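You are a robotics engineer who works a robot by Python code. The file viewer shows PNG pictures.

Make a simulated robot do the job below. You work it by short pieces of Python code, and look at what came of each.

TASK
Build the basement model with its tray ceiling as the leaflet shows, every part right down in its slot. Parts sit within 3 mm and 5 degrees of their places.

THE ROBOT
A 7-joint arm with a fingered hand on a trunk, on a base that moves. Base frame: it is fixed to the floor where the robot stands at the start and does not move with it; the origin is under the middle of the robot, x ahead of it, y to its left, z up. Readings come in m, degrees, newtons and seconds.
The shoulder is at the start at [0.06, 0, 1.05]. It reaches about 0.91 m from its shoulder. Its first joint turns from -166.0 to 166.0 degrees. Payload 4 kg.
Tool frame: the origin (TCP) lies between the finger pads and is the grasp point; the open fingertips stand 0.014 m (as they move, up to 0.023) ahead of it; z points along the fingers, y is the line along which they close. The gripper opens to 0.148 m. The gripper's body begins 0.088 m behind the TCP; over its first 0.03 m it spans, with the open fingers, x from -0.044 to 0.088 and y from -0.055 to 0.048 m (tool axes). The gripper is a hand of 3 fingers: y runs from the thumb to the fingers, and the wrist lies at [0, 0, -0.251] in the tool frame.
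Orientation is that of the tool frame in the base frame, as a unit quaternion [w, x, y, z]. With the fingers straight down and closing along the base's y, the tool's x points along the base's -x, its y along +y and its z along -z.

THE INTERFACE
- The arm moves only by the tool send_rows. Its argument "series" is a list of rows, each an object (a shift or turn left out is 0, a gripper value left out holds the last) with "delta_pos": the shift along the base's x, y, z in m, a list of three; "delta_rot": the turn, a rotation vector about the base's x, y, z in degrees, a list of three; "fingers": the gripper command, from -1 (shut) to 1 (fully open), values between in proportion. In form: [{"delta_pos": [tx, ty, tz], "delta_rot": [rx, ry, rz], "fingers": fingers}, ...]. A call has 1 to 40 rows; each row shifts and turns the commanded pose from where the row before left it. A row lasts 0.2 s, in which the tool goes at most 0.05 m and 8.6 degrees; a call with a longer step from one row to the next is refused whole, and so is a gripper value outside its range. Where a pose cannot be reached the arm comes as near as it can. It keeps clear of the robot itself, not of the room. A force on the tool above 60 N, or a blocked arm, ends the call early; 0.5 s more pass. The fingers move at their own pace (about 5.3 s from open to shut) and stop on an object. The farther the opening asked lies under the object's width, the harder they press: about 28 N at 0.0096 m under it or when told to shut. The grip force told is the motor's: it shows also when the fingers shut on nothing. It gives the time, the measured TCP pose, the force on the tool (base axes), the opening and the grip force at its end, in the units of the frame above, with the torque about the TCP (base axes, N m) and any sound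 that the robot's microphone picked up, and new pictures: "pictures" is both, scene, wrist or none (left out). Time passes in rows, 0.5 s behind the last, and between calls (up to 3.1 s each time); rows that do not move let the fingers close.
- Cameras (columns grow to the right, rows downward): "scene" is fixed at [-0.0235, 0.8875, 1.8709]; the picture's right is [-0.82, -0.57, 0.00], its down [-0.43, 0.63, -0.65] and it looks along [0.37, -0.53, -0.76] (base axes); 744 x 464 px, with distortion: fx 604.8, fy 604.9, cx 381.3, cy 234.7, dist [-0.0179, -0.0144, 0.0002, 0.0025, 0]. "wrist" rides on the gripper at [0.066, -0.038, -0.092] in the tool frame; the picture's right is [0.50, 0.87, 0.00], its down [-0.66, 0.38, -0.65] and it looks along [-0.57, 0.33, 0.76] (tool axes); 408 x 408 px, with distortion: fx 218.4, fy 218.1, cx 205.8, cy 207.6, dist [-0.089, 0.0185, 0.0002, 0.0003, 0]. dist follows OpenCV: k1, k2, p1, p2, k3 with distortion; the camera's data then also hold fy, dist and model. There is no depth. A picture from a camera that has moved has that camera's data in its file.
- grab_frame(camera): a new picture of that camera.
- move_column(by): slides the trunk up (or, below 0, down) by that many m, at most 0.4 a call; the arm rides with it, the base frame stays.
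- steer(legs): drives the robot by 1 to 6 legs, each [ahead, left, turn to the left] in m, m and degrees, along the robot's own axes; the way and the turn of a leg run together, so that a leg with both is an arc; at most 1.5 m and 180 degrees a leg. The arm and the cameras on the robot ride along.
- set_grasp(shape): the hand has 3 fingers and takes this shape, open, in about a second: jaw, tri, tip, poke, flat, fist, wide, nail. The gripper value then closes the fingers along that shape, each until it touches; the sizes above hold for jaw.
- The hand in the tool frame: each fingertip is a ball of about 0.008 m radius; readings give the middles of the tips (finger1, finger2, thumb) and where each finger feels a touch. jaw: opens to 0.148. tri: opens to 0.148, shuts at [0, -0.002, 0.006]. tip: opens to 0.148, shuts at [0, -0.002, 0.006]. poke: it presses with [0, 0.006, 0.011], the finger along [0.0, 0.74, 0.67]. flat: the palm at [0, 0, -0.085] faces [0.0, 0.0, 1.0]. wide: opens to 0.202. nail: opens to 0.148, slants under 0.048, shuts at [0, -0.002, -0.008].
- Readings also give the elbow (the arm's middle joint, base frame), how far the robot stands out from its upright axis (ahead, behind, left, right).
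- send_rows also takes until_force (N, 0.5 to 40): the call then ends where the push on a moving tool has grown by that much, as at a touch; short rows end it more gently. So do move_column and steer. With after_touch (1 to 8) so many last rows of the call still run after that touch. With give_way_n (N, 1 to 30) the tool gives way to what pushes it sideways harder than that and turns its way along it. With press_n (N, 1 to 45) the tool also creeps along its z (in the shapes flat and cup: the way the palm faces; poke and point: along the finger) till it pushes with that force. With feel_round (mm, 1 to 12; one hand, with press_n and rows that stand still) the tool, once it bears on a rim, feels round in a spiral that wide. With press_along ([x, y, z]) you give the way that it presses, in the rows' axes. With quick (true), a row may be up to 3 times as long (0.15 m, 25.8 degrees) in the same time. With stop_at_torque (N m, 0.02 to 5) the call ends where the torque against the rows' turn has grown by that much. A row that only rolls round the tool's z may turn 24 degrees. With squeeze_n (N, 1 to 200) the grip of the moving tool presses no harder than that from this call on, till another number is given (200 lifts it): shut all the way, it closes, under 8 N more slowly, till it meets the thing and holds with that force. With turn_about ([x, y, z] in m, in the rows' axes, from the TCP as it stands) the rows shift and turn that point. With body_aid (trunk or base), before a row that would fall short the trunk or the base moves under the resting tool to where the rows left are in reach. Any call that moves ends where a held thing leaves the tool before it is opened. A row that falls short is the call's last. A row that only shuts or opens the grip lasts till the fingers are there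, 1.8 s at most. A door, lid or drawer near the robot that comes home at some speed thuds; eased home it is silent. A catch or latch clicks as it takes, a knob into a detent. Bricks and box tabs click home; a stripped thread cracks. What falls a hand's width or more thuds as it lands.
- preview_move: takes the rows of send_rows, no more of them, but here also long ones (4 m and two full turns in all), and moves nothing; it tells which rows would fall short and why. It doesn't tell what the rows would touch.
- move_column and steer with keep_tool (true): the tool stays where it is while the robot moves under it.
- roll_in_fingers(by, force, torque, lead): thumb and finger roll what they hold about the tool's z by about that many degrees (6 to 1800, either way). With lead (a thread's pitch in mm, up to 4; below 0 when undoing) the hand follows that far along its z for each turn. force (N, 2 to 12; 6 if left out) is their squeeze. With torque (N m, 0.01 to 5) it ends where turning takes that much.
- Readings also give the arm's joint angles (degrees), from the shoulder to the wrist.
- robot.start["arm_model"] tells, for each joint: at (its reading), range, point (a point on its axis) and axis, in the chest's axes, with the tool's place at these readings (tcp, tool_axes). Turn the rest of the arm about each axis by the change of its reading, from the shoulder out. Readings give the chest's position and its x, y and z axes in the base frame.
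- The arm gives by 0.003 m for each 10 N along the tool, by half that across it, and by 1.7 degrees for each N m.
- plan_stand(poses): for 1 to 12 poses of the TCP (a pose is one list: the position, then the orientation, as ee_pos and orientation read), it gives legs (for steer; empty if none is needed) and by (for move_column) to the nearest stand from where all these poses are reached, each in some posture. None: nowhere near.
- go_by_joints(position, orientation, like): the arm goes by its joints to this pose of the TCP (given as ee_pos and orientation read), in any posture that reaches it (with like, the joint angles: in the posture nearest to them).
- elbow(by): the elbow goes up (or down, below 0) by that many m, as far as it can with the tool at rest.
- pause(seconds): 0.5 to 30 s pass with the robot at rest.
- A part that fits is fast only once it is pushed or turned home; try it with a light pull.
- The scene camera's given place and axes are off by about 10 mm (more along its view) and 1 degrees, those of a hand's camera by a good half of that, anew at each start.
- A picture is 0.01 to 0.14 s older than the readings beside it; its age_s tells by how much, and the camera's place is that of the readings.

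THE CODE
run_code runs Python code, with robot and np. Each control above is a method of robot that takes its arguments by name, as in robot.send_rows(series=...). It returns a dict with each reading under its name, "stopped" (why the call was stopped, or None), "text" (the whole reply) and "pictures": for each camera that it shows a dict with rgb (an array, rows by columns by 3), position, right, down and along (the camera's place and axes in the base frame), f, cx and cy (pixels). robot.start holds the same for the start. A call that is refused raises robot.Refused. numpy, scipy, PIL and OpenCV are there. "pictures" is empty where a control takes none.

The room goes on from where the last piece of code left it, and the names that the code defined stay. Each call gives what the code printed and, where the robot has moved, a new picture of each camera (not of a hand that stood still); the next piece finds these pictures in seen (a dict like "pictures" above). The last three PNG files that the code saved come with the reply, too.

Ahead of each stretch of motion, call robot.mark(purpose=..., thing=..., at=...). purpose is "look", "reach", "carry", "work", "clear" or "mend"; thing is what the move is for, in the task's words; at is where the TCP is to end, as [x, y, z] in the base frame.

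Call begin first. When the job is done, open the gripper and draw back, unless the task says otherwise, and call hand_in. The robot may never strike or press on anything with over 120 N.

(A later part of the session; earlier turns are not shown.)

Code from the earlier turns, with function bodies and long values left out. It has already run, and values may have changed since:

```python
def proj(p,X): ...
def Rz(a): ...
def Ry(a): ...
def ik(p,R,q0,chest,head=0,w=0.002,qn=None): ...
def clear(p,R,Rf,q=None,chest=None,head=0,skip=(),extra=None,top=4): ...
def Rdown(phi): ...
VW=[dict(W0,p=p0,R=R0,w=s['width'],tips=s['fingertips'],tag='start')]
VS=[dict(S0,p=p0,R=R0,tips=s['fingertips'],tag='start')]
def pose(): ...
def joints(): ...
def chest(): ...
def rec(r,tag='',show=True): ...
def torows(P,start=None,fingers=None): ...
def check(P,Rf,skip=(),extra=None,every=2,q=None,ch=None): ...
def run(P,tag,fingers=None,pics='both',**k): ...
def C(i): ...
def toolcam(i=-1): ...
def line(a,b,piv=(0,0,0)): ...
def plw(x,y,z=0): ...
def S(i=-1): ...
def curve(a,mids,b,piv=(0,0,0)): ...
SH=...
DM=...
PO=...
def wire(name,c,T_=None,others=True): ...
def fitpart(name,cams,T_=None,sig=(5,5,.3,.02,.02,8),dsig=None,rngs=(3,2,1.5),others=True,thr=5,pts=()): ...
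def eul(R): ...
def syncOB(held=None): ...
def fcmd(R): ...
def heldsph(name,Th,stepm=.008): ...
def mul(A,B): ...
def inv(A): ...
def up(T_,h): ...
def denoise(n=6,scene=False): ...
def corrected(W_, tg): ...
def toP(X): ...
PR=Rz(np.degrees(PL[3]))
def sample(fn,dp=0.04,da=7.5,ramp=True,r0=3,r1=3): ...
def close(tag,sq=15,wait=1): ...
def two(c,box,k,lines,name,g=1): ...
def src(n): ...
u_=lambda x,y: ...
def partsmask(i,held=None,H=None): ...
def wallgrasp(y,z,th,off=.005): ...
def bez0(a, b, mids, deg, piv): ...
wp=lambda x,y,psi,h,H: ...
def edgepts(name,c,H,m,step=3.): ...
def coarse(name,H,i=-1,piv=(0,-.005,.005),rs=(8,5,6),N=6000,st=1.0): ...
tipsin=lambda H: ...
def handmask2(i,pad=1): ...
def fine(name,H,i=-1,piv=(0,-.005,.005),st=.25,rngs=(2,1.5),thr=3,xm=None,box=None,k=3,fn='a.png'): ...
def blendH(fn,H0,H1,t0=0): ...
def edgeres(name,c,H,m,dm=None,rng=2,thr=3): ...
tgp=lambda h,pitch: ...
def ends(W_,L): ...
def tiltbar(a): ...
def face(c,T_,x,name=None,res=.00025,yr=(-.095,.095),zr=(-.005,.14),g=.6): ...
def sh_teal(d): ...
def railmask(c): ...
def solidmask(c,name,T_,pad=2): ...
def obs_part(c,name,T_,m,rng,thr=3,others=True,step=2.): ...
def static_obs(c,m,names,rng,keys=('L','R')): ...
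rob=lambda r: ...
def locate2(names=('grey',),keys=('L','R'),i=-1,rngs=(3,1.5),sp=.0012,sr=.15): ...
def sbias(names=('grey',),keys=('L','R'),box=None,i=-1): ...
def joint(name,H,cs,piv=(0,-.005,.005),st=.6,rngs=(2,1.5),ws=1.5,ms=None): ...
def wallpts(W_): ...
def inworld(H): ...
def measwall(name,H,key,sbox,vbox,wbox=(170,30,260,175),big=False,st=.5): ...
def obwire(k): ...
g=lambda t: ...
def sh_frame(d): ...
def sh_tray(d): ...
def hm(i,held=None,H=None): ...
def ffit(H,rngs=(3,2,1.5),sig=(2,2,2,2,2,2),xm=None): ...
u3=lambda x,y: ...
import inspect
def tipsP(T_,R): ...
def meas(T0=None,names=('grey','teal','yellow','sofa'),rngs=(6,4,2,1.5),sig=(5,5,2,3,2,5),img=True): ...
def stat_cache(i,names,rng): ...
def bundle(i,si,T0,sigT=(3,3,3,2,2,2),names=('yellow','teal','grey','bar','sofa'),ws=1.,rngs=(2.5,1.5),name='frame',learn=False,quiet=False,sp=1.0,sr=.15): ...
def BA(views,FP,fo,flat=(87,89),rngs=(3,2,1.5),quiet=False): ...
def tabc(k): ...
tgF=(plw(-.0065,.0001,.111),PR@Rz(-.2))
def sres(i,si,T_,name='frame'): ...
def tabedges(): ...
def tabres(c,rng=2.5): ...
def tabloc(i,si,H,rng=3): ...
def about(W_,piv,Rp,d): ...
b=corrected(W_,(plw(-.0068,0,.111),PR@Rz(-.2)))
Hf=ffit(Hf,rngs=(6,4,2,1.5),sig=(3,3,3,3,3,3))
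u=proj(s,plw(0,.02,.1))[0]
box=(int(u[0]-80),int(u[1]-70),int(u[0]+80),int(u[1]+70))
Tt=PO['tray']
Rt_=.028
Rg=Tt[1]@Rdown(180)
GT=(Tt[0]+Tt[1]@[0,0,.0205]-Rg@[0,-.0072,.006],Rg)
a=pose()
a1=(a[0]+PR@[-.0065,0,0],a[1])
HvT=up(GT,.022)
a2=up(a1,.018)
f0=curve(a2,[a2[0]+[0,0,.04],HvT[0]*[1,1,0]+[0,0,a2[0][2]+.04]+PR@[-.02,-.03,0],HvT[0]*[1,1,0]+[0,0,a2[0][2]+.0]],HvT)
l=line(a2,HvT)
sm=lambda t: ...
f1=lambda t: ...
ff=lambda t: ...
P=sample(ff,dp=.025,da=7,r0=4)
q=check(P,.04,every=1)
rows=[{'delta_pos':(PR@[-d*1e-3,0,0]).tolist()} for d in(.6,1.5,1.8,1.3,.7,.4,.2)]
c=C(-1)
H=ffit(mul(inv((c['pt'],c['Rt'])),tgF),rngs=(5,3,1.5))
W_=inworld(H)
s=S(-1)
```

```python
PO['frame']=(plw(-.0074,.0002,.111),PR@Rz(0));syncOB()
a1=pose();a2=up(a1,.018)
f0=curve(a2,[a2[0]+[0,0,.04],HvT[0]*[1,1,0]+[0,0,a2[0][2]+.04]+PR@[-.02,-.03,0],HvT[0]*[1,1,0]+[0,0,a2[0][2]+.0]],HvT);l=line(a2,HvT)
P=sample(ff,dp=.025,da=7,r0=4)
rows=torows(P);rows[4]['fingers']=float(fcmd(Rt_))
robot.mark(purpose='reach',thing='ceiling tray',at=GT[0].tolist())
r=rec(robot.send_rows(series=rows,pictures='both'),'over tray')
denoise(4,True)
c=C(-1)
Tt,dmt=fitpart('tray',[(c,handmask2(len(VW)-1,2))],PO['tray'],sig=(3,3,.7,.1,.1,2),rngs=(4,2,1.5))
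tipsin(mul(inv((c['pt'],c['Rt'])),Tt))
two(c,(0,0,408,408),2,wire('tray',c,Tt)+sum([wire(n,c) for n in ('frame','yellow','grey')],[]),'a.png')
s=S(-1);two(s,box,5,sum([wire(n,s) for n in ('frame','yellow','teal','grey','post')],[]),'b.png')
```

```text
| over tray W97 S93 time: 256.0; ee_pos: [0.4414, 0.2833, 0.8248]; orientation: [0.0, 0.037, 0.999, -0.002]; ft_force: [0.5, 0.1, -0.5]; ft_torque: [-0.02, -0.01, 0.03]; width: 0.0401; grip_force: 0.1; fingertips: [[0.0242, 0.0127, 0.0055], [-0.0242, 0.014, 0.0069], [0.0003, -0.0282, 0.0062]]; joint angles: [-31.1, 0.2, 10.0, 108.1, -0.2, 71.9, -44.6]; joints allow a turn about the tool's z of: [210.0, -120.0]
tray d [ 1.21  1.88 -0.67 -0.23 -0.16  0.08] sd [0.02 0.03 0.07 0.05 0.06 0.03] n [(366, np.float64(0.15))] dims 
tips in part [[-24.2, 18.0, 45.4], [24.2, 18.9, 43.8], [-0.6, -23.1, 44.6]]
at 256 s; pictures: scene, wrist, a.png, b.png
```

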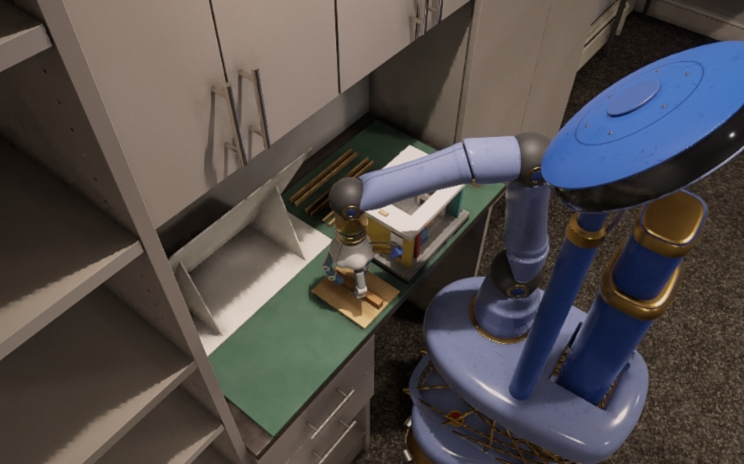

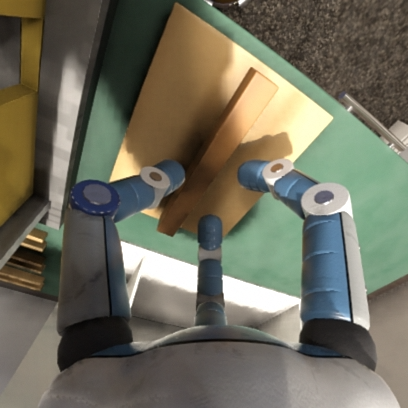

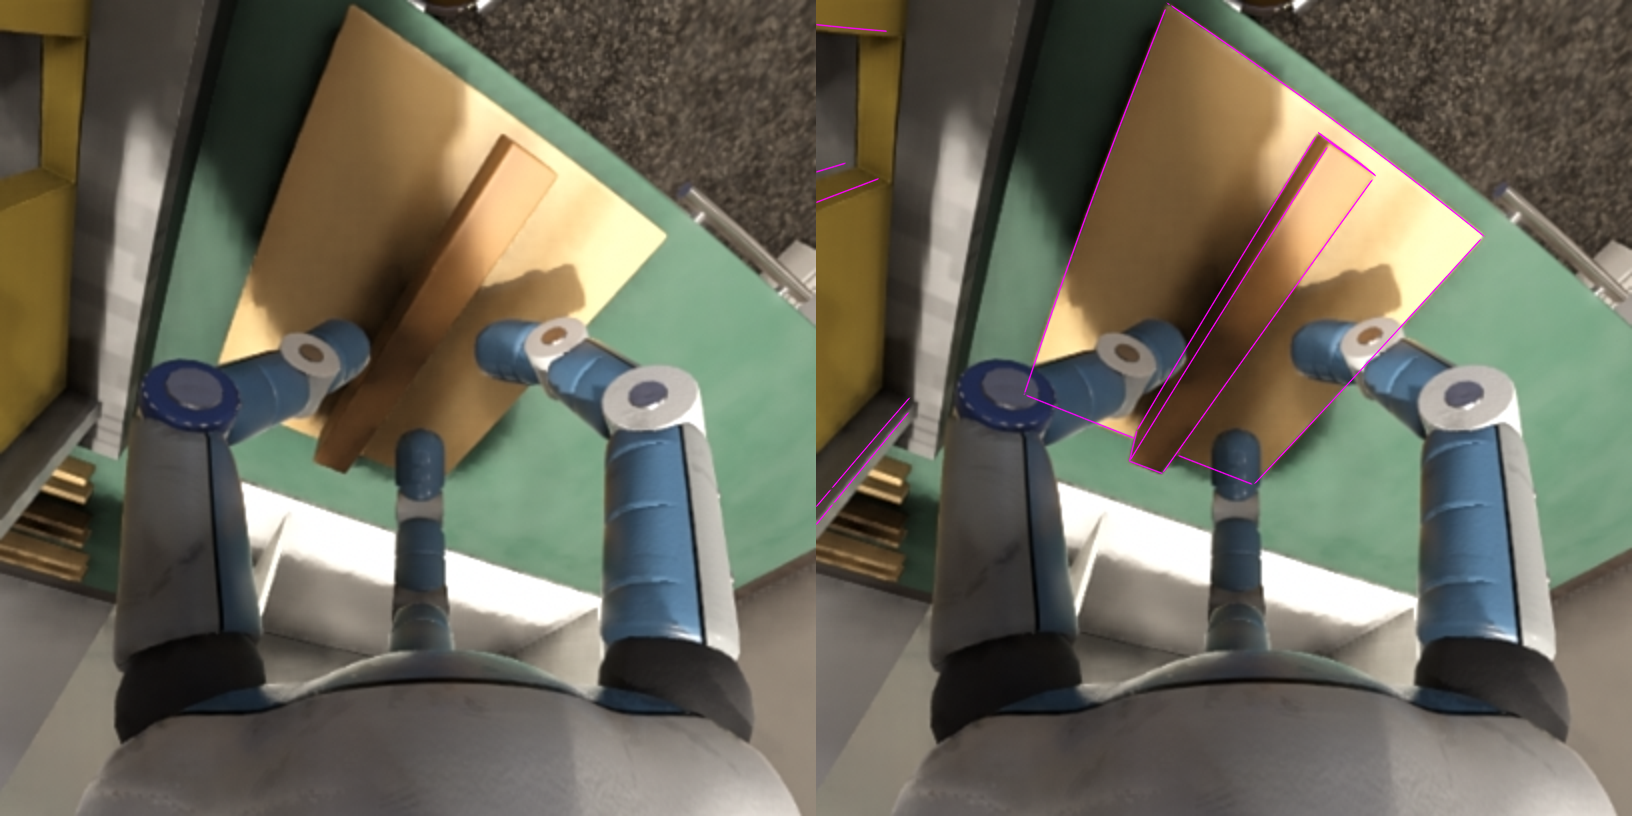

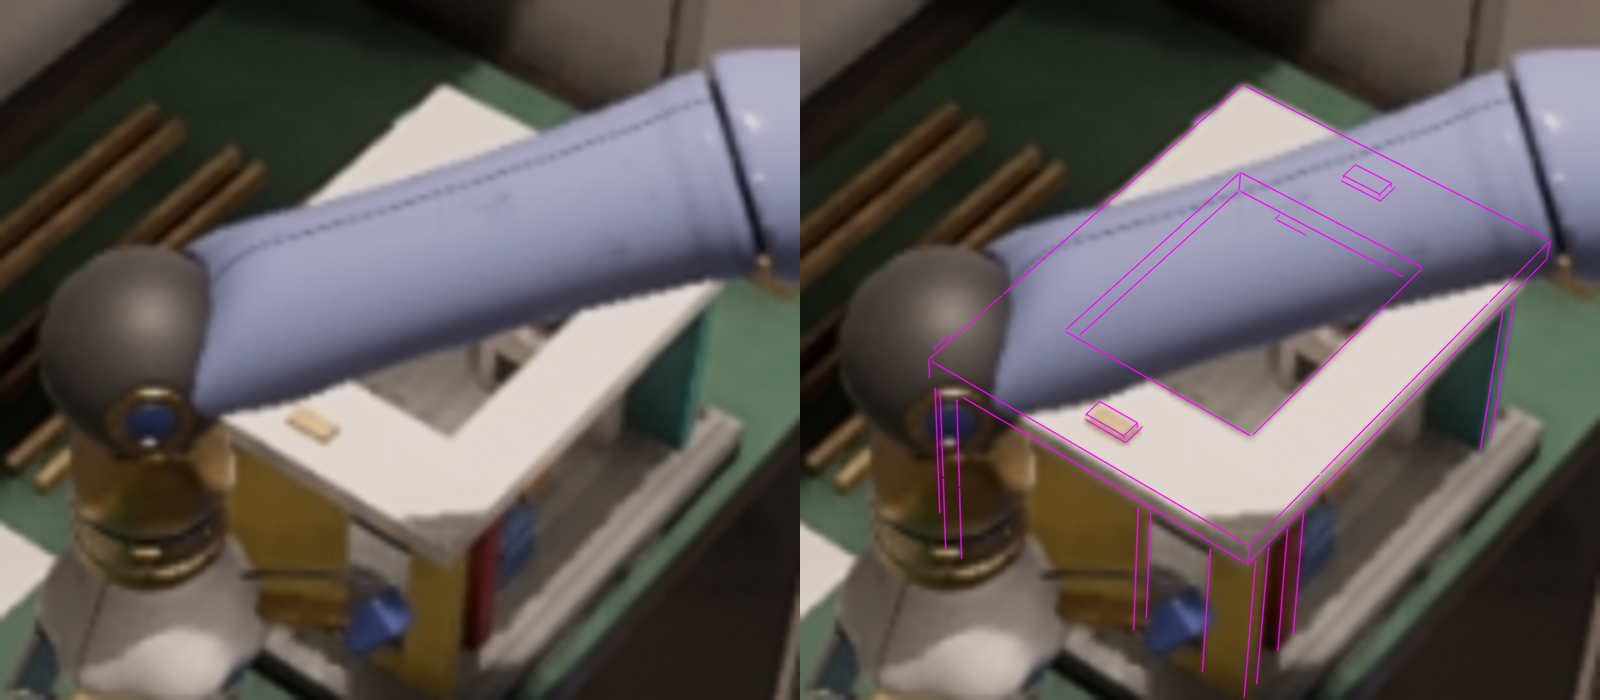

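```python
PO['tray']=Tt
a=pose();G=(a[0]+PR@[0,.001,-.0246],a[1])
r=run(sample(line(a,G),dp=.006),'astride beam',until_force=4,pics='wrist')
if r['stopped'] is None and 'touch' not in r['text']:
    r=close('grip tray',sq=12,wait=1)
    denoise(3,False)
c=C(-1)
def tfit(H,rngs=(3,2,1.5),sig=(3,3,3,3,3,3)):
    H,_=fitpart('tray',[(toolcam(-1),handmask2(-1,2))],H,sig=sig,rngs=rngs,thr=4,others=False);print(H[0],eul(H[1]));tipsin(H);return H
Ht=tfit(mul(inv((c['pt'],c['Rt'])),Tt),rngs=(6,4,2,1.5));W_=inworld(Ht);print(toP(W_[0])*1e3,eul(PR.T@W_[1]))
two(toolcam(-1),(0,0,408,408),2,wire('tray',toolcam(-1),Ht,False),'a.png')
```

```text
| astride beam W98 S93 time: 257.7; ee_pos: [0.4405, 0.2853, 0.7994]; orientation: [-0.001, 0.037, 0.999, -0.002]; ft_force: [-0.3, -0.1, 0.4]; ft_torque: [0.02, -0.03, 0.05]; width: 0.0401; grip_force: 0.1; fingertips: [[0.0242, 0.0127, 0.0055], [-0.0242, 0.014, 0.0069], [0.0003, -0.0282, 0.0062]]; joint angles: [-31.3, 1.3, 10.3, 111.4, -0.4, 67.5, -44.0]; joints allow a turn about the tool's z of: [210.0, -120.0]
| grip tray W99 S94 time: 259.9; ee_pos: [0.4405, 0.2853, 0.799]; orientation: [0.0, 0.038, 0.999, -0.002]; ft_force: [0.0, -0.5, 0.2]; mean force: [-0.16, 0.19, -0.11]; ft_torque: [-0.01, 0.01, -0.02]; width: 0.0185; grip_force: 11.5; fingertips: [[0.0075, 0.0049, 0.0029], [-0.0042, 0.0051, 0.0041], [0.0002, -0.0218, 0.0053]]; touch: [-, [-0.0006, 0.001, 0.0044], [0.0, -0.0168, 0.0051]]; joint angles: [-31.3, 1.3, 10.3, 111.5, -0.4, 67.4, -44.0]; joints allow a turn about the tool's z of: [210.0, -120.0]
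tray d [ 0.51 -1.31 -0.89 -1.03 -0.17 -0.44] sd [0.02 0.02 0.05 0.05 0.05 0.02] n [(401, np.float64(0.16))] dims 
[-0.0001 -0.0077  0.0241] [-178.95    0.42  179.09]
tips in part [[-7.3, 13.1, 21.1], [4.4, 13.1, 19.8], [-0.4, -13.7, 19.1]]
[-25.3752 214.5583 -21.4335] [ 0.81 -0.36 -0.06]
at 260 s; pictures: scene, wrist, a.png
```

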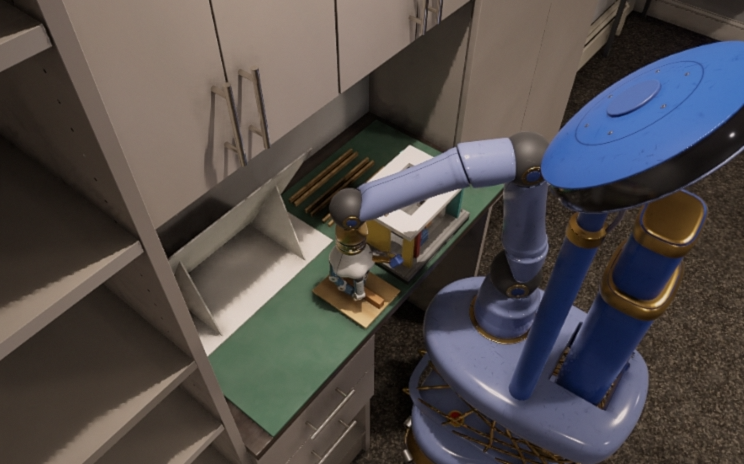

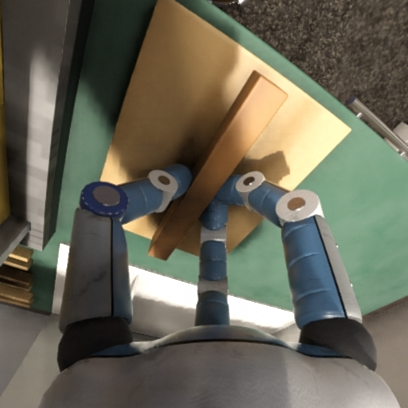

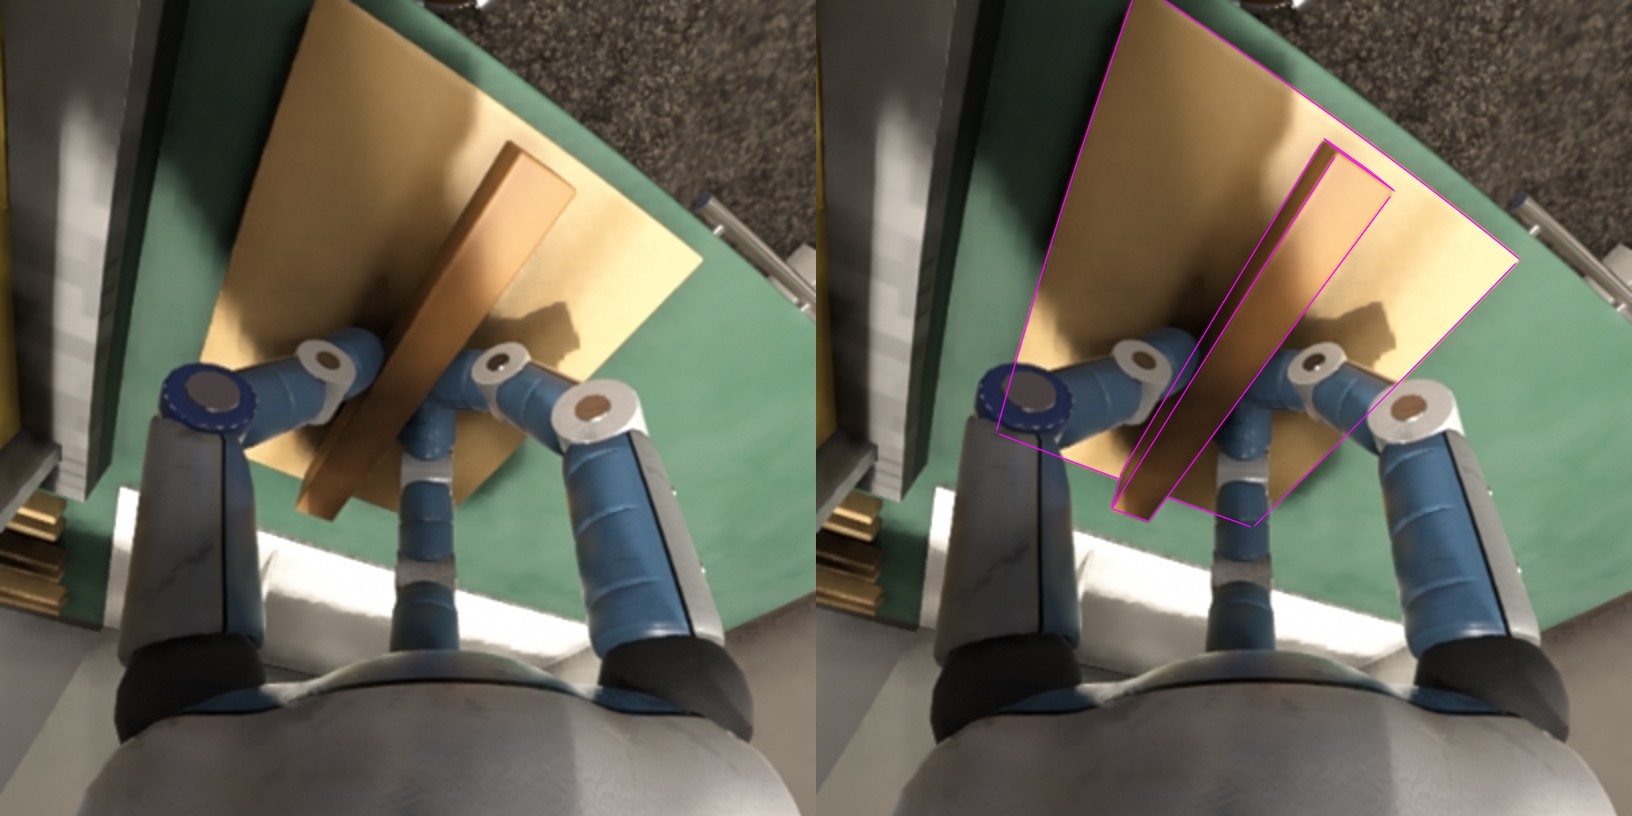

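```python
tgT=(plw(-.0074,.0002,.1167),PR@Rz(-90))
robot.mark(purpose='carry',thing='ceiling tray',at=mul(tgT,inv(Ht))[0].tolist())
a=pose()
r=run(sample(line(a,up(a,.025)),dp=.008),'lift tray')
denoise(2,False)
Ht=tfit(Ht,rngs=(8,5,3,1.5));W_=PO['tray']=inworld(Ht);print(toP(W_[0])*1e3,eul(PR.T@W_[1]))
two(toolcam(-1),(0,0,408,408),2,wire('tray',toolcam(-1),Ht,False),'a.png')
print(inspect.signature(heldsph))
```

```text
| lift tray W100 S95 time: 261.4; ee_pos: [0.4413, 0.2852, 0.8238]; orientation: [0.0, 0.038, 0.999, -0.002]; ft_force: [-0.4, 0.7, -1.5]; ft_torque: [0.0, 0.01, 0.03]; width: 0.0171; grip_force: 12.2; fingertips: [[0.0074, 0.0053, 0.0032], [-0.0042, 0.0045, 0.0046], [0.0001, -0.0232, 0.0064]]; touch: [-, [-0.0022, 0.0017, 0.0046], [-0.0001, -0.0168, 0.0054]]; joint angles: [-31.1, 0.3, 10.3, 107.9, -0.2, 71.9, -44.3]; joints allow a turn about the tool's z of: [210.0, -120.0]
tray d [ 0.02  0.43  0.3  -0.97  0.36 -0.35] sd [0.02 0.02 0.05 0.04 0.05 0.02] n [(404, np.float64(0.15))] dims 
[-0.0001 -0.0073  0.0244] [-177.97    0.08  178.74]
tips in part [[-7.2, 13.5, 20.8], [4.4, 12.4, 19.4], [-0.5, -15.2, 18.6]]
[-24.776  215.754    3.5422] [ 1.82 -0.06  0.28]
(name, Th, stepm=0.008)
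at 261 s; pictures: scene, wrist, a.png
```

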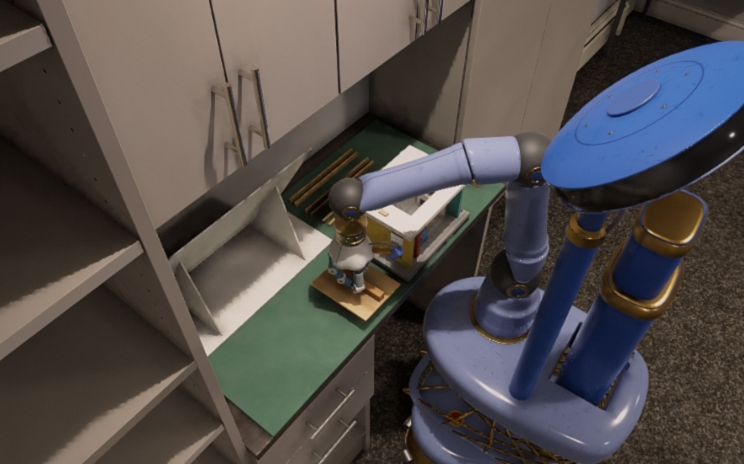

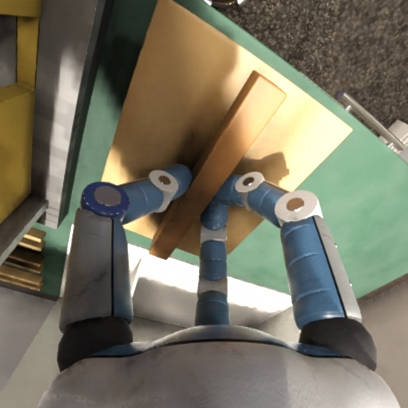

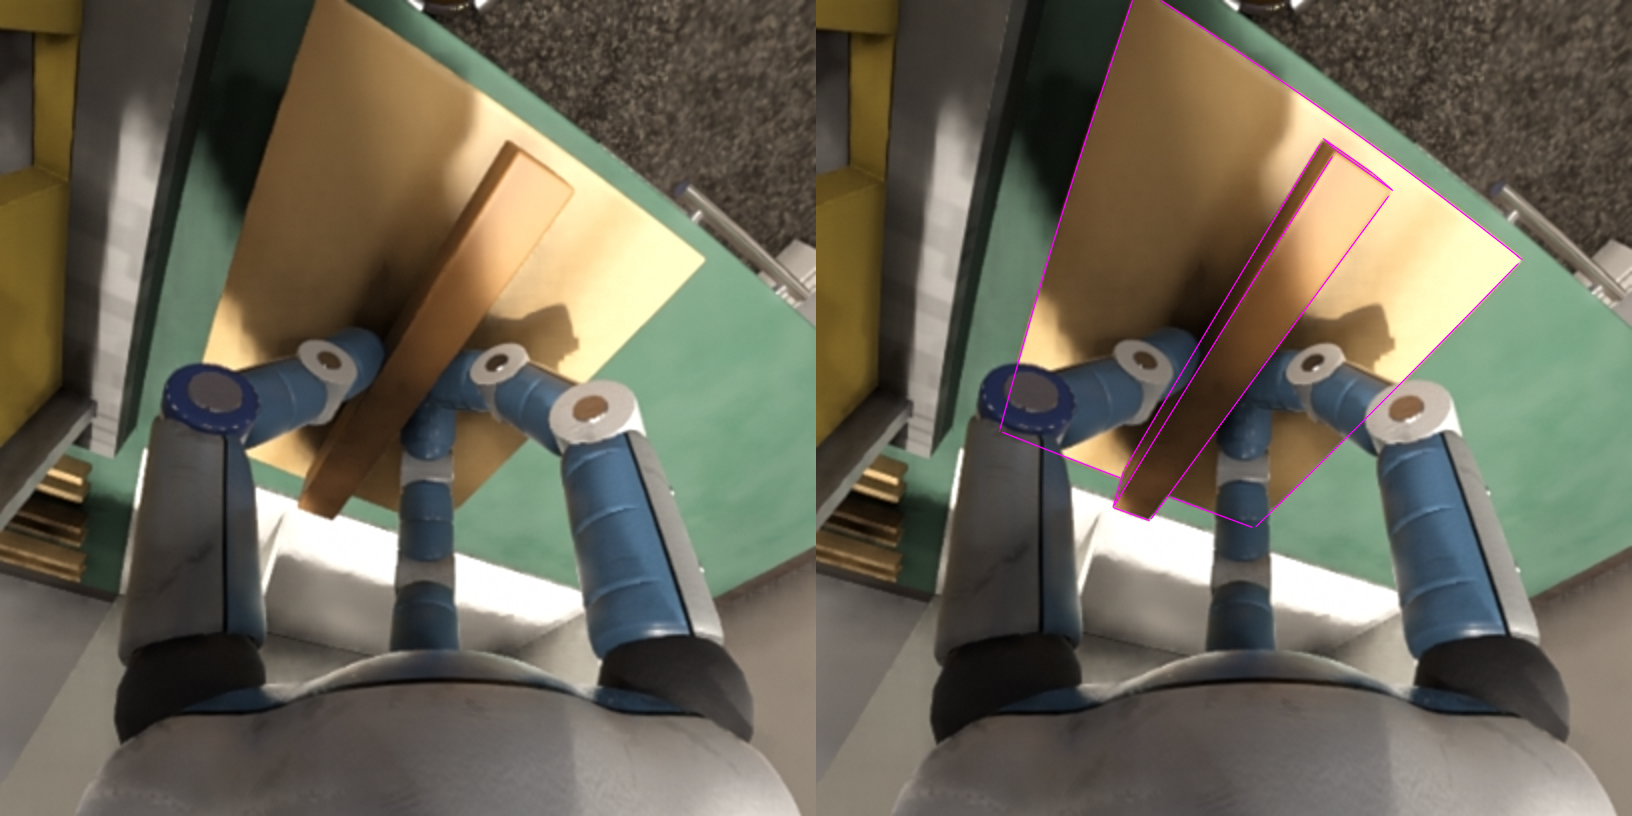

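```python
syncOB('tray');ex=heldsph('tray',Ht)
a=pose();hvT=(tgT[0]+[0,0,.0125],PR@Ry(-1.3)@Rz(-90));b=corrected(W_,hvT)
print(toP(b[0])*1e3,toP(b[0]+b[1]@[0,0,-.251])*1e3)
zt=b[0][2]
mids=[a[0]+PR@[-.005,.008,0]+[0,0,.09],np.r_[(a[0]+PR@[-.01,.012,0])[:2],zt+.045],np.r_[(a[0]+PR@[-.01,-.05,0])[:2],zt+.02],b[0]+PR@[-.008,.02,0]+[0,0,.018]]
f0=curve(a,mids,b);l=line(a,b);sm=lambda t:(lambda u:u*u*(3-2*u))(min(max((t-.12)/.83,0),1))
f1=lambda t:(f0(t)[0],l(sm(t))[1])
P=sample(f1,dp=.022,da=6,r0=3,r1=4)
q=check(P,.016,extra=ex,every=1)
print(robot.preview_move(series=torows(P))['text'])
```

```text
[  0.179   -0.5223 153.0268] [  3.4565  -0.7587 404.0053]
0 [0.441 0.286 0.831] [-31.   0.  10. 107.  -0.  73. -44.] 0.0 [(0.0301, 'held', 'desk'), (0.0332, 'held', 'plate#0'), (0.042, 'tip', 'desk')]
1 [0.44  0.287 0.845] [-31.  -0.  10. 105.  -0.  75. -44.] 0.0 [(0.042, 'held', 'plate#0'), (0.0442, 'held', 'desk'), (0.0452, 'held', 'grey#0')]
2 [0.439 0.288 0.866] [-31.  -0.  11. 101.  -0.  79. -44.] 0.0 [(0.0467, 'held', 'grey#3'), (0.0468, 'held', 'grey#0'), (0.0544, 'fing', 'frame#7')]
3 [0.438 0.288 0.888] [-31.  -1.  11.  98.  -0.  83. -43.] 0.0 [(0.0468, 'held', 'grey#3'), (0.0513, 'held', 'grey#0'), (0.0555, 'fing', 'frame#7')]
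4 [0.437 0.287 0.909] [-31.  -1.  10.  95.   0.  87. -41.] 0.0 [(0.0407, 'held', 'frame#7'), (0.0436, 'held', 'grey#3'), (0.0528, 'held', 'yellow#2')]
5 [0.436 0.281 0.928] [-31.  -1.  10.  92.   0.  90. -36.] 0.0 [(0.0257, 'held', 'frame#7'), (0.0393, 'held', 'grey#3'), (0.0398, 'held', 'frame#9')]
6 [0.435 0.275 0.94 ] [-30.  -2.  10.  90.   0.  92. -31.] 0.0 [(0.0131, 'held', 'frame#7'), (0.0271, 'held', 'frame#9'), (0.0309, 'held', 'yellow#2')]
7 [0.435 0.267 0.948] [-30.  -3.   9.  89.   0.  94. -26.] 0.0 [(0.0088, 'held', 'frame#7'), (0.0168, 'held', 'frame#9'), (0.0203, 'held', 'yellow#3')]
8 [0.434 0.259 0.954] [-29.  -3.   9.  89.   0.  95. -21.] 0.0 [(0.0103, 'held', 'frame#7'), (0.014, 'held', 'yellow#3'), (0.0151, 'held', 'frame#9')]
9 [0.434 0.249 0.959] [-28.  -4.   8.  89.   1.  95. -17.] 0.0 [(0.014, 'held', 'yellow#3'), (0.0145, 'held', 'frame#7'), (0.0175, 'held', 'frame#9')]
10 [0.435 0.239 0.962] [-27.  -5.   8.  89.   1.  96. -13.] 0.0 [(0.0162, 'held', 'yellow#3'), (0.018, 'held', 'frame#7'), (0.018, 'held', 'frame#8')]
11 [0.435 0.227 0.965] [-26.  -6.   7.  90.   1.  97.  -9.] 0.0 [(0.0191, 'held', 'yellow#3'), (0.0204, 'held', 'frame#6'), (0.0204, 'held', 'frame#8')]
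12 [0.436 0.215 0.966] [-25.  -7.   6.  91.   1.  97.  -5.] 0.0 [(0.0212, 'held', 'yellow#3'), (0.022, 'held', 'frame#6'), (0.0221, 'held', 'frame#7')]
13 [0.437 0.202 0.967] [-24.  -8.   5.  91.   1.  97.  -1.] 0.0 [(0.023, 'held', 'frame#6'), (0.023, 'held', 'frame#7'), (0.023, 'held', 'frame#8')]
14 [0.438 0.187 0.968] [-22.  -9.   4.  92.   1.  97.   2.] 0.0 [(0.0233, 'held', 'frame#6'), (0.0233, 'held', 'frame#7'), (0.0233, 'held', 'frame#8')]
15 [0.439 0.171 0.967] [-21. -10.   3.  93.   1.  97.   5.] 0.0 [(0.023, 'held', 'frame#0'), (0.023, 'held', 'frame#6'), (0.023, 'held', 'frame#7')]
16 [0.441 0.153 0.966] [-19. -11.   2.  94.   0.  97.   8.] 0.0 [(0.022, 'held', 'frame#0'), (0.022, 'held', 'frame#6'), (0.0221, 'held', 'frame#7')]
17 [0.443 0.133 0.964] [-17. -12.  -0.  95.   0.  97.  10.] 0.0 [(0.0203, 'held', 'frame#0'), (0.0203, 'held', 'frame#6'), (0.0204, 'held', 'frame#7')]
18 [0.445 0.112 0.962] [-15. -12.  -2.  96.  -0.  97.  12.] 0.0 [(0.0179, 'held', 'frame#0'), (0.0179, 'held', 'frame#6'), (0.018, 'held', 'frame#7')]
19 [0.448 0.091 0.959] [-14. -12.  -4.  97.  -1.  96.  12.] 0.0 [(0.0141, 'held', 'yellow#3'), (0.0147, 'held', 'frame#0'), (0.0147, 'held', 'frame#6')]
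20 [0.45  0.076 0.955] [-12. -13.  -6.  98.  -1.  96.  11.] 0.0 [(0.0113, 'held', 'frame#0'), (0.0114, 'held', 'frame#6'), (0.0144, 'held', 'frame#1')]
21 [0.452 0.066 0.952] [-12. -12.  -7.  98.  -1.  95.  10.] 0.0 [(0.008, 'held', 'frame#0'), (0.008, 'held', 'frame#6'), (0.0094, 'held', 'frame#2')]
22 [0.453 0.061 0.949] [-12. -12.  -7.  99.  -1.  94.   9.] 0.0 [(0.0054, 'held', 'frame#2'), (0.0055, 'held', 'frame#0'), (0.0057, 'held', 'frame#6')]
every row is in reach
fingertips at the last pose, as now bent (base frame): [[0.458, 0.068, 0.946], [0.457, 0.056, 0.945], [0.43, 0.062, 0.944]]
at 261 s; pictures: scene, wrist
```

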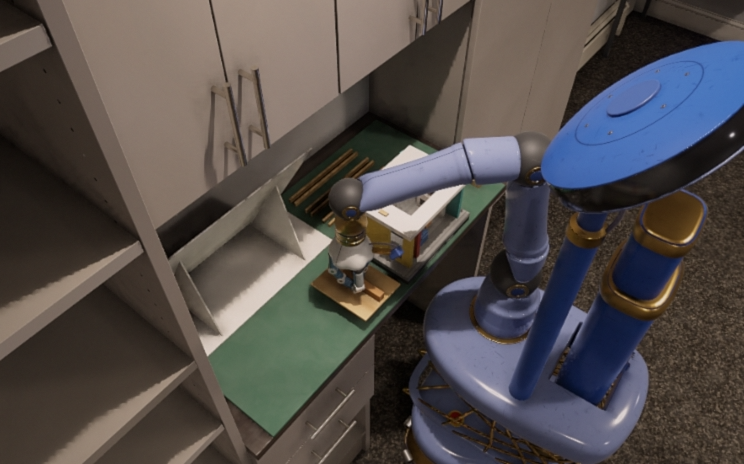

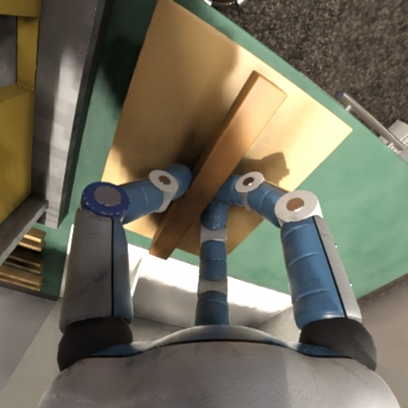

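```python
hvT=(tgT[0]+[0,0,.0145],PR@Ry(-1.3)@Rz(-90));b=corrected(W_,hvT);zt=b[0][2]
mids=[a[0]+PR@[-.005,.008,0]+[0,0,.11],np.r_[(a[0]+PR@[-.01,.016,0])[:2],zt+.062],np.r_[(a[0]+PR@[-.01,-.05,0])[:2],zt+.017],b[0]+PR@[-.008,.02,0]+[0,0,.018]]
f0=curve(a,mids,b);l=line(a,b);sm=lambda t:(lambda u:u*u*(3-2*u))(min(max((t-.15)/.8,0),1))
P=sample(f1,dp=.022,da=6,r0=3,r1=4)
q=joints();c_,h_=chest()
for i,(p,R) in enumerate(P):
    q,e=ik(p,R,q,c_,h_);o=clear(p,R,.016,q,c_,h_,(),ex,400)
    print(i,p.round(3),o[0],[x for x in o if x[1] in('wrist','fore','upper')][0])
```

```text
0 [0.441 0.286 0.831] (0.0304, 'held', 'desk') (0.1124, 'wrist', 'cab')
1 [0.44  0.287 0.846] (0.0425, 'held', 'plate#0') (0.1009, 'wrist', 'cab')
2 [0.439 0.288 0.868] (0.0466, 'held', 'grey#3') (0.0849, 'wrist', 'cab')
3 [0.438 0.289 0.89 ] (0.0476, 'held', 'grey#3') (0.0711, 'wrist', 'cab')
4 [0.437 0.288 0.913] (0.0444, 'held', 'frame#7') (0.0603, 'wrist', 'cab')
5 [0.436 0.285 0.935] (0.0341, 'held', 'frame#7') (0.0535, 'wrist', 'cab')
6 [0.435 0.278 0.95 ] (0.023, 'held', 'frame#7') (0.0512, 'fore', 'cab')
7 [0.435 0.27  0.959] (0.0209, 'held', 'frame#7') (0.0506, 'fore', 'cab')
8 [0.435 0.261 0.965] (0.0219, 'held', 'frame#7') (0.0499, 'fore', 'cab')
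9 [0.435 0.251 0.969] (0.0246, 'held', 'frame#7') (0.049, 'fore', 'cab')
10 [0.435 0.241 0.972] (0.0254, 'held', 'yellow#3') (0.0478, 'fore', 'cab')
11 [0.435 0.229 0.973] (0.0272, 'held', 'yellow#3') (0.0464, 'fore', 'cab')
12 [0.436 0.217 0.974] (0.0284, 'held', 'yellow#3') (0.0448, 'fore', 'cab')
13 [0.437 0.203 0.974] (0.0293, 'held', 'frame#6') (0.0429, 'fore', 'cab')
14 [0.438 0.189 0.973] (0.0286, 'held', 'frame#8') (0.0407, 'fore', 'cab')
15 [0.439 0.173 0.972] (0.0274, 'held', 'frame#6') (0.0382, 'fore', 'cab')
16 [0.44  0.156 0.97 ] (0.0257, 'held', 'frame#0') (0.0354, 'fore', 'cab')
17 [0.442 0.136 0.968] (0.0234, 'held', 'frame#0') (0.032, 'fore', 'cab')
18 [0.445 0.114 0.965] (0.0204, 'held', 'frame#0') (0.028, 'fore', 'cab')
19 [0.448 0.092 0.961] (0.0163, 'held', 'yellow#3') (0.0237, 'fore', 'cab')
20 [0.45  0.076 0.958] (0.0134, 'held', 'frame#0') (0.0202, 'fore', 'cab')
21 [0.452 0.066 0.954] (0.0101, 'held', 'frame#0') (0.0176, 'fore', 'cab')
22 [0.453 0.061 0.951] (0.0074, 'held', 'frame#0') (0.0163, 'fore', 'cab')
at 261 s; pictures: none, as the robot has not moved
```

```python
r=run(P,'carry tray')
denoise(3,True)
Ht=tfit(Ht,rngs=(8,5,3,1.5));W_=PO['tray']=inworld(Ht);print(toP(W_[0])*1e3,eul(PR.T@W_[1]@Rz(90)))
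c=C(-1)
two(c,(0,0,408,408),2,sum([wire(n,c) for n in ('frame','yellow','teal','tray')],[]),'a.png')
s=S(-1);two(s,box,5,sum([wire(n,s) for n in ('frame','yellow','teal','grey','post','tray')],[]),'b.png')
```

```text
| carry tray W101 S96 time: 266.3; ee_pos: [0.4528, 0.0595, 0.9517]; orientation: [-0.006, 0.732, 0.681, -0.001]; ft_force: [-1.2, -0.4, -0.8]; ft_torque: [0.01, -0.02, -0.02]; width: 0.0168; grip_force: 11.6; fingertips: [[0.0074, 0.0053, 0.0032], [-0.0042, 0.0045, 0.0046], [0.0001, -0.0232, 0.0064]]; touch: [-, [-0.0024, 0.0008, 0.0054], [0.0004, -0.0173, 0.0065]]; joint angles: [-10.3, -12.5, -6.8, 98.1, -1.0, 95.0, 7.8]; joints allow a turn about the tool's z of: [170.0, -190.0]
tray d [ 0.26 -0.24  0.12  0.46  0.45  0.06] sd [0.01 0.02 0.05 0.05 0.05 0.02] n [(490, np.float64(0.15))] dims 
[ 0.0001 -0.0075  0.0246] [-178.42   -0.38  178.8 ]
tips in part [[-7.1, 13.6, 20.9], [4.5, 12.5, 19.7], [-0.4, -15.2, 18.6]]
[ -7.9113  -1.4451 131.268 ] [ 0.8  -0.92  0.38]
at 266 s; pictures: scene, wrist, a.png, b.png
```

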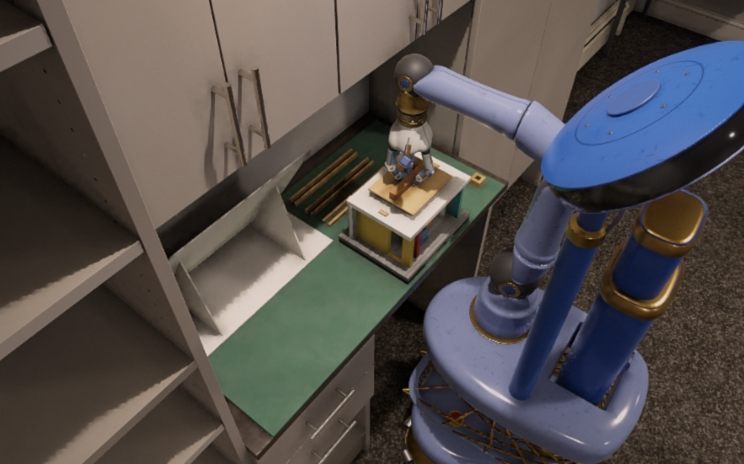

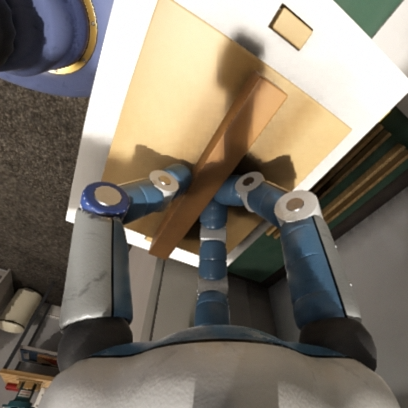

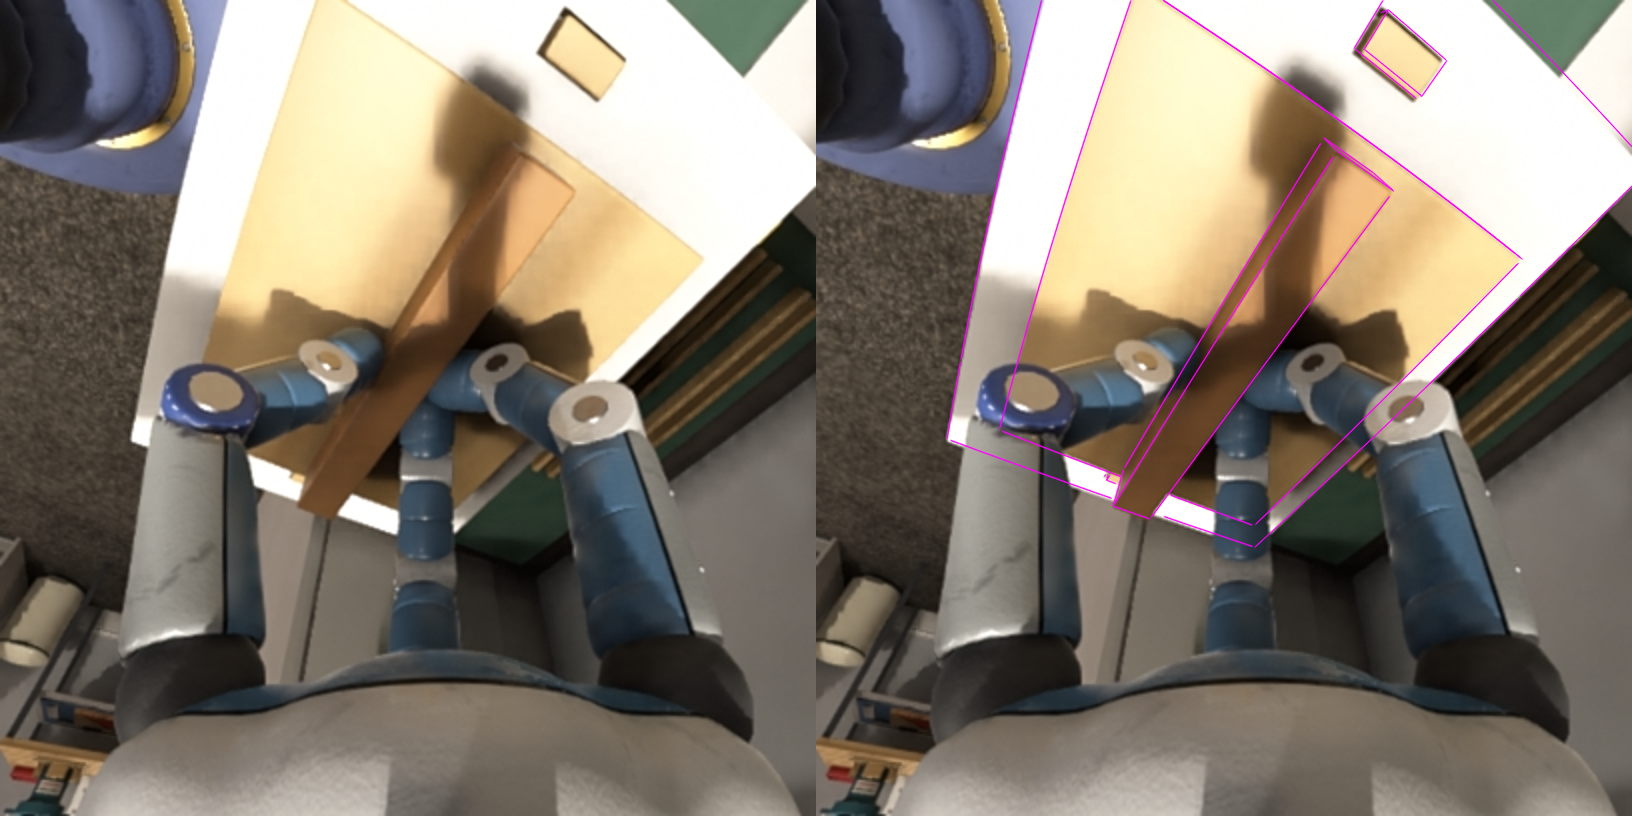

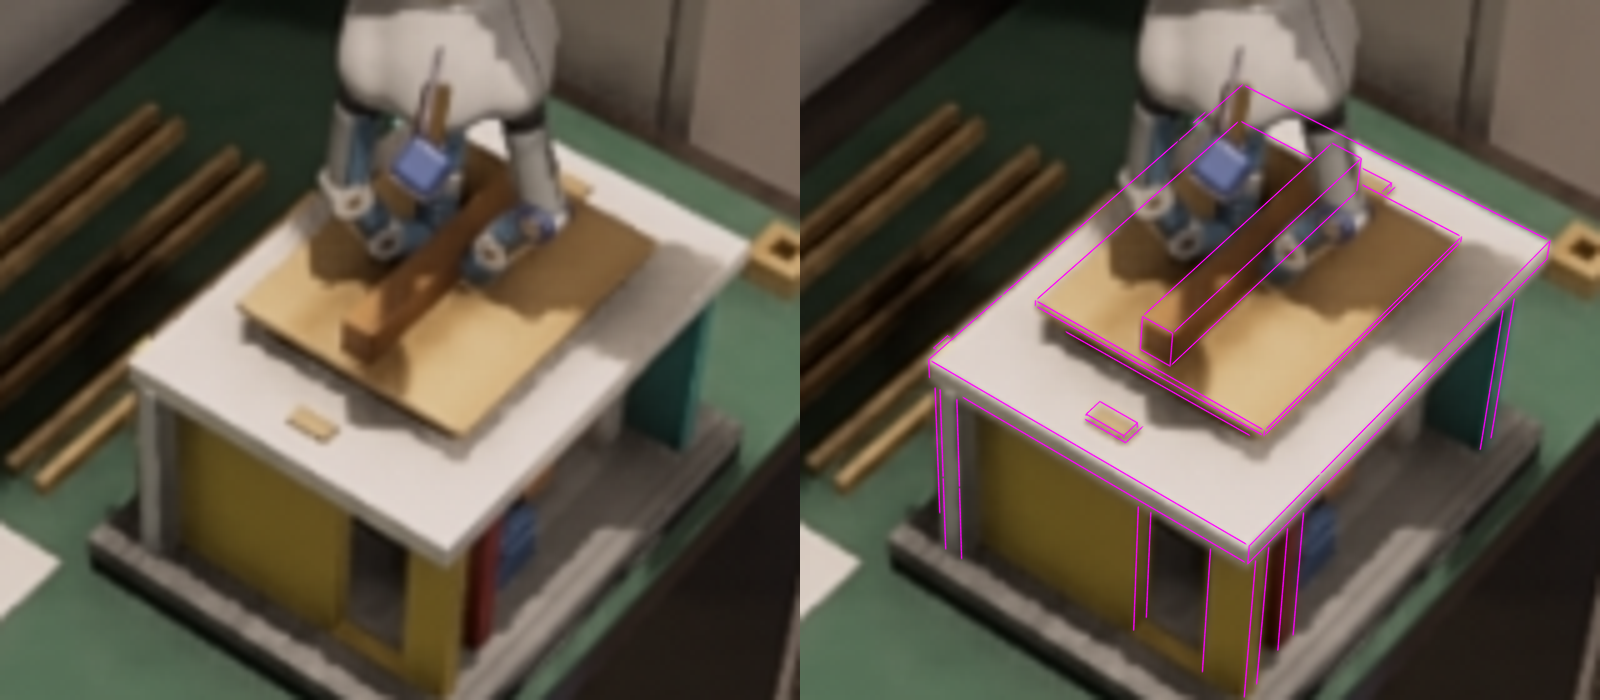

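```python
def trel():
    global Ht,W_
    PO['tray']=inworld(Ht);locate2(('frame',),(),rngs=(4,2,1.5),sr=.1);W_=PO['tray']=inworld(Ht)
    print('tray',(toP(W_[0])*1e3).round(2),'off',((W_[0]-tgT[0])@PR*1e3).round(2),eul(PR.T@W_[1]@Rz(90)),'bias',((C(-1)['pt']-pose()[0])@PR*1e3).round(2))
trel()
cams=[(toolcam(101),handmask2(101,2))]
H2,d2=fitpart('tray',cams,Ht,sig=(3,3,3,3,3,3),dsig=[.3,.3,.001,.001,.5,.5,.7,.001,.001],rngs=(2,1.5),thr=4,others=False);W2=inworld(H2);print(((W2[0]-tgT[0])@PR*1e3).round(2),eul(PR.T@W2[1]@Rz(90)))
c=C(-1)
two(c,(0,0,408,408),2,sum([wire(n,c) for n in ('frame','yellow','teal','tray')],[]),'a.png')
s=S(-1);u=proj(s,W_[0])[0];bx=(int(u[0]-48),int(u[1]-30),int(u[0]+48),int(u[1]+40))
two(s,bx,9,sum([wire(n,s) for n in ('frame','tray')],[]),'b.png')
```

```text
locate2 101 254 0.1 [-0.21  1.13  0.32] [ 0.15  0.01 -0.02] sd [0.08 0.05 0.06]
tray [ -8.2   -0.26 131.59] off [-0.8  -0.46 14.89] [ 0.95 -0.9   0.36] bias [-0.25  1.39  0.72]
tray d [-0.1  -0.14 -0.08 -0.24  0.22 -0.02] sd [0.11 0.06 0.2  0.08 0.08 0.02] n [(493, np.float64(0.12))] dims [150.  119.4   5.5   8.7 139.8  15.4  29.  127.   97. ]
[-0.94 -0.57 14.97] [ 1.17 -1.14  0.37]
Traceback (most recent call last):
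  File "code26", line 41, in wire
    T_=T_ or PO[name];A,B=alledges(name,T_,DM[name]);return [(A[n]+a*(B[n]-A[n]),A[n]+e*(B[n]-A[n])) for n,a,e in visseg(name,c,T_,None,others)]
                          ~~~~~~~~^^^^^^^^^^^^^^^^^^
  File "code26", line 39, in alledges
    E=[e for b in SH[name](dm) for e in boxedges(b)];return np.array([e[0] for e in E])@T_[1].T+T_[0],np.array([e[1] for e in E])@T_[1].T+T_[0]
                  ~~~~~~~~^^^^
  File "code146", line 3, in sh_frame
    o=[b(-X/2,ox-wx/2,-wy/2,wy/2),b(ox+wx/2,X/2,-wy/2,wy/2)]
       ~^^^^^^^^^^^^^^^^^^^^^^^^^
  File "code146", line 2, in <lambda>
    X,Y,t,wx,wy,hy,hl,hw,hx,ox=d;b=lambda x0,x1,y0,y1:bx(x0,x1,min(y0,y1),max(y0,y1),0,t)
                                                      ~~^^^^^^^^^^^^^^^^^^^^^^^^^^^^^^^^^
TypeError: 'tuple' object is not callable
at 266 s; pictures: a.png
```

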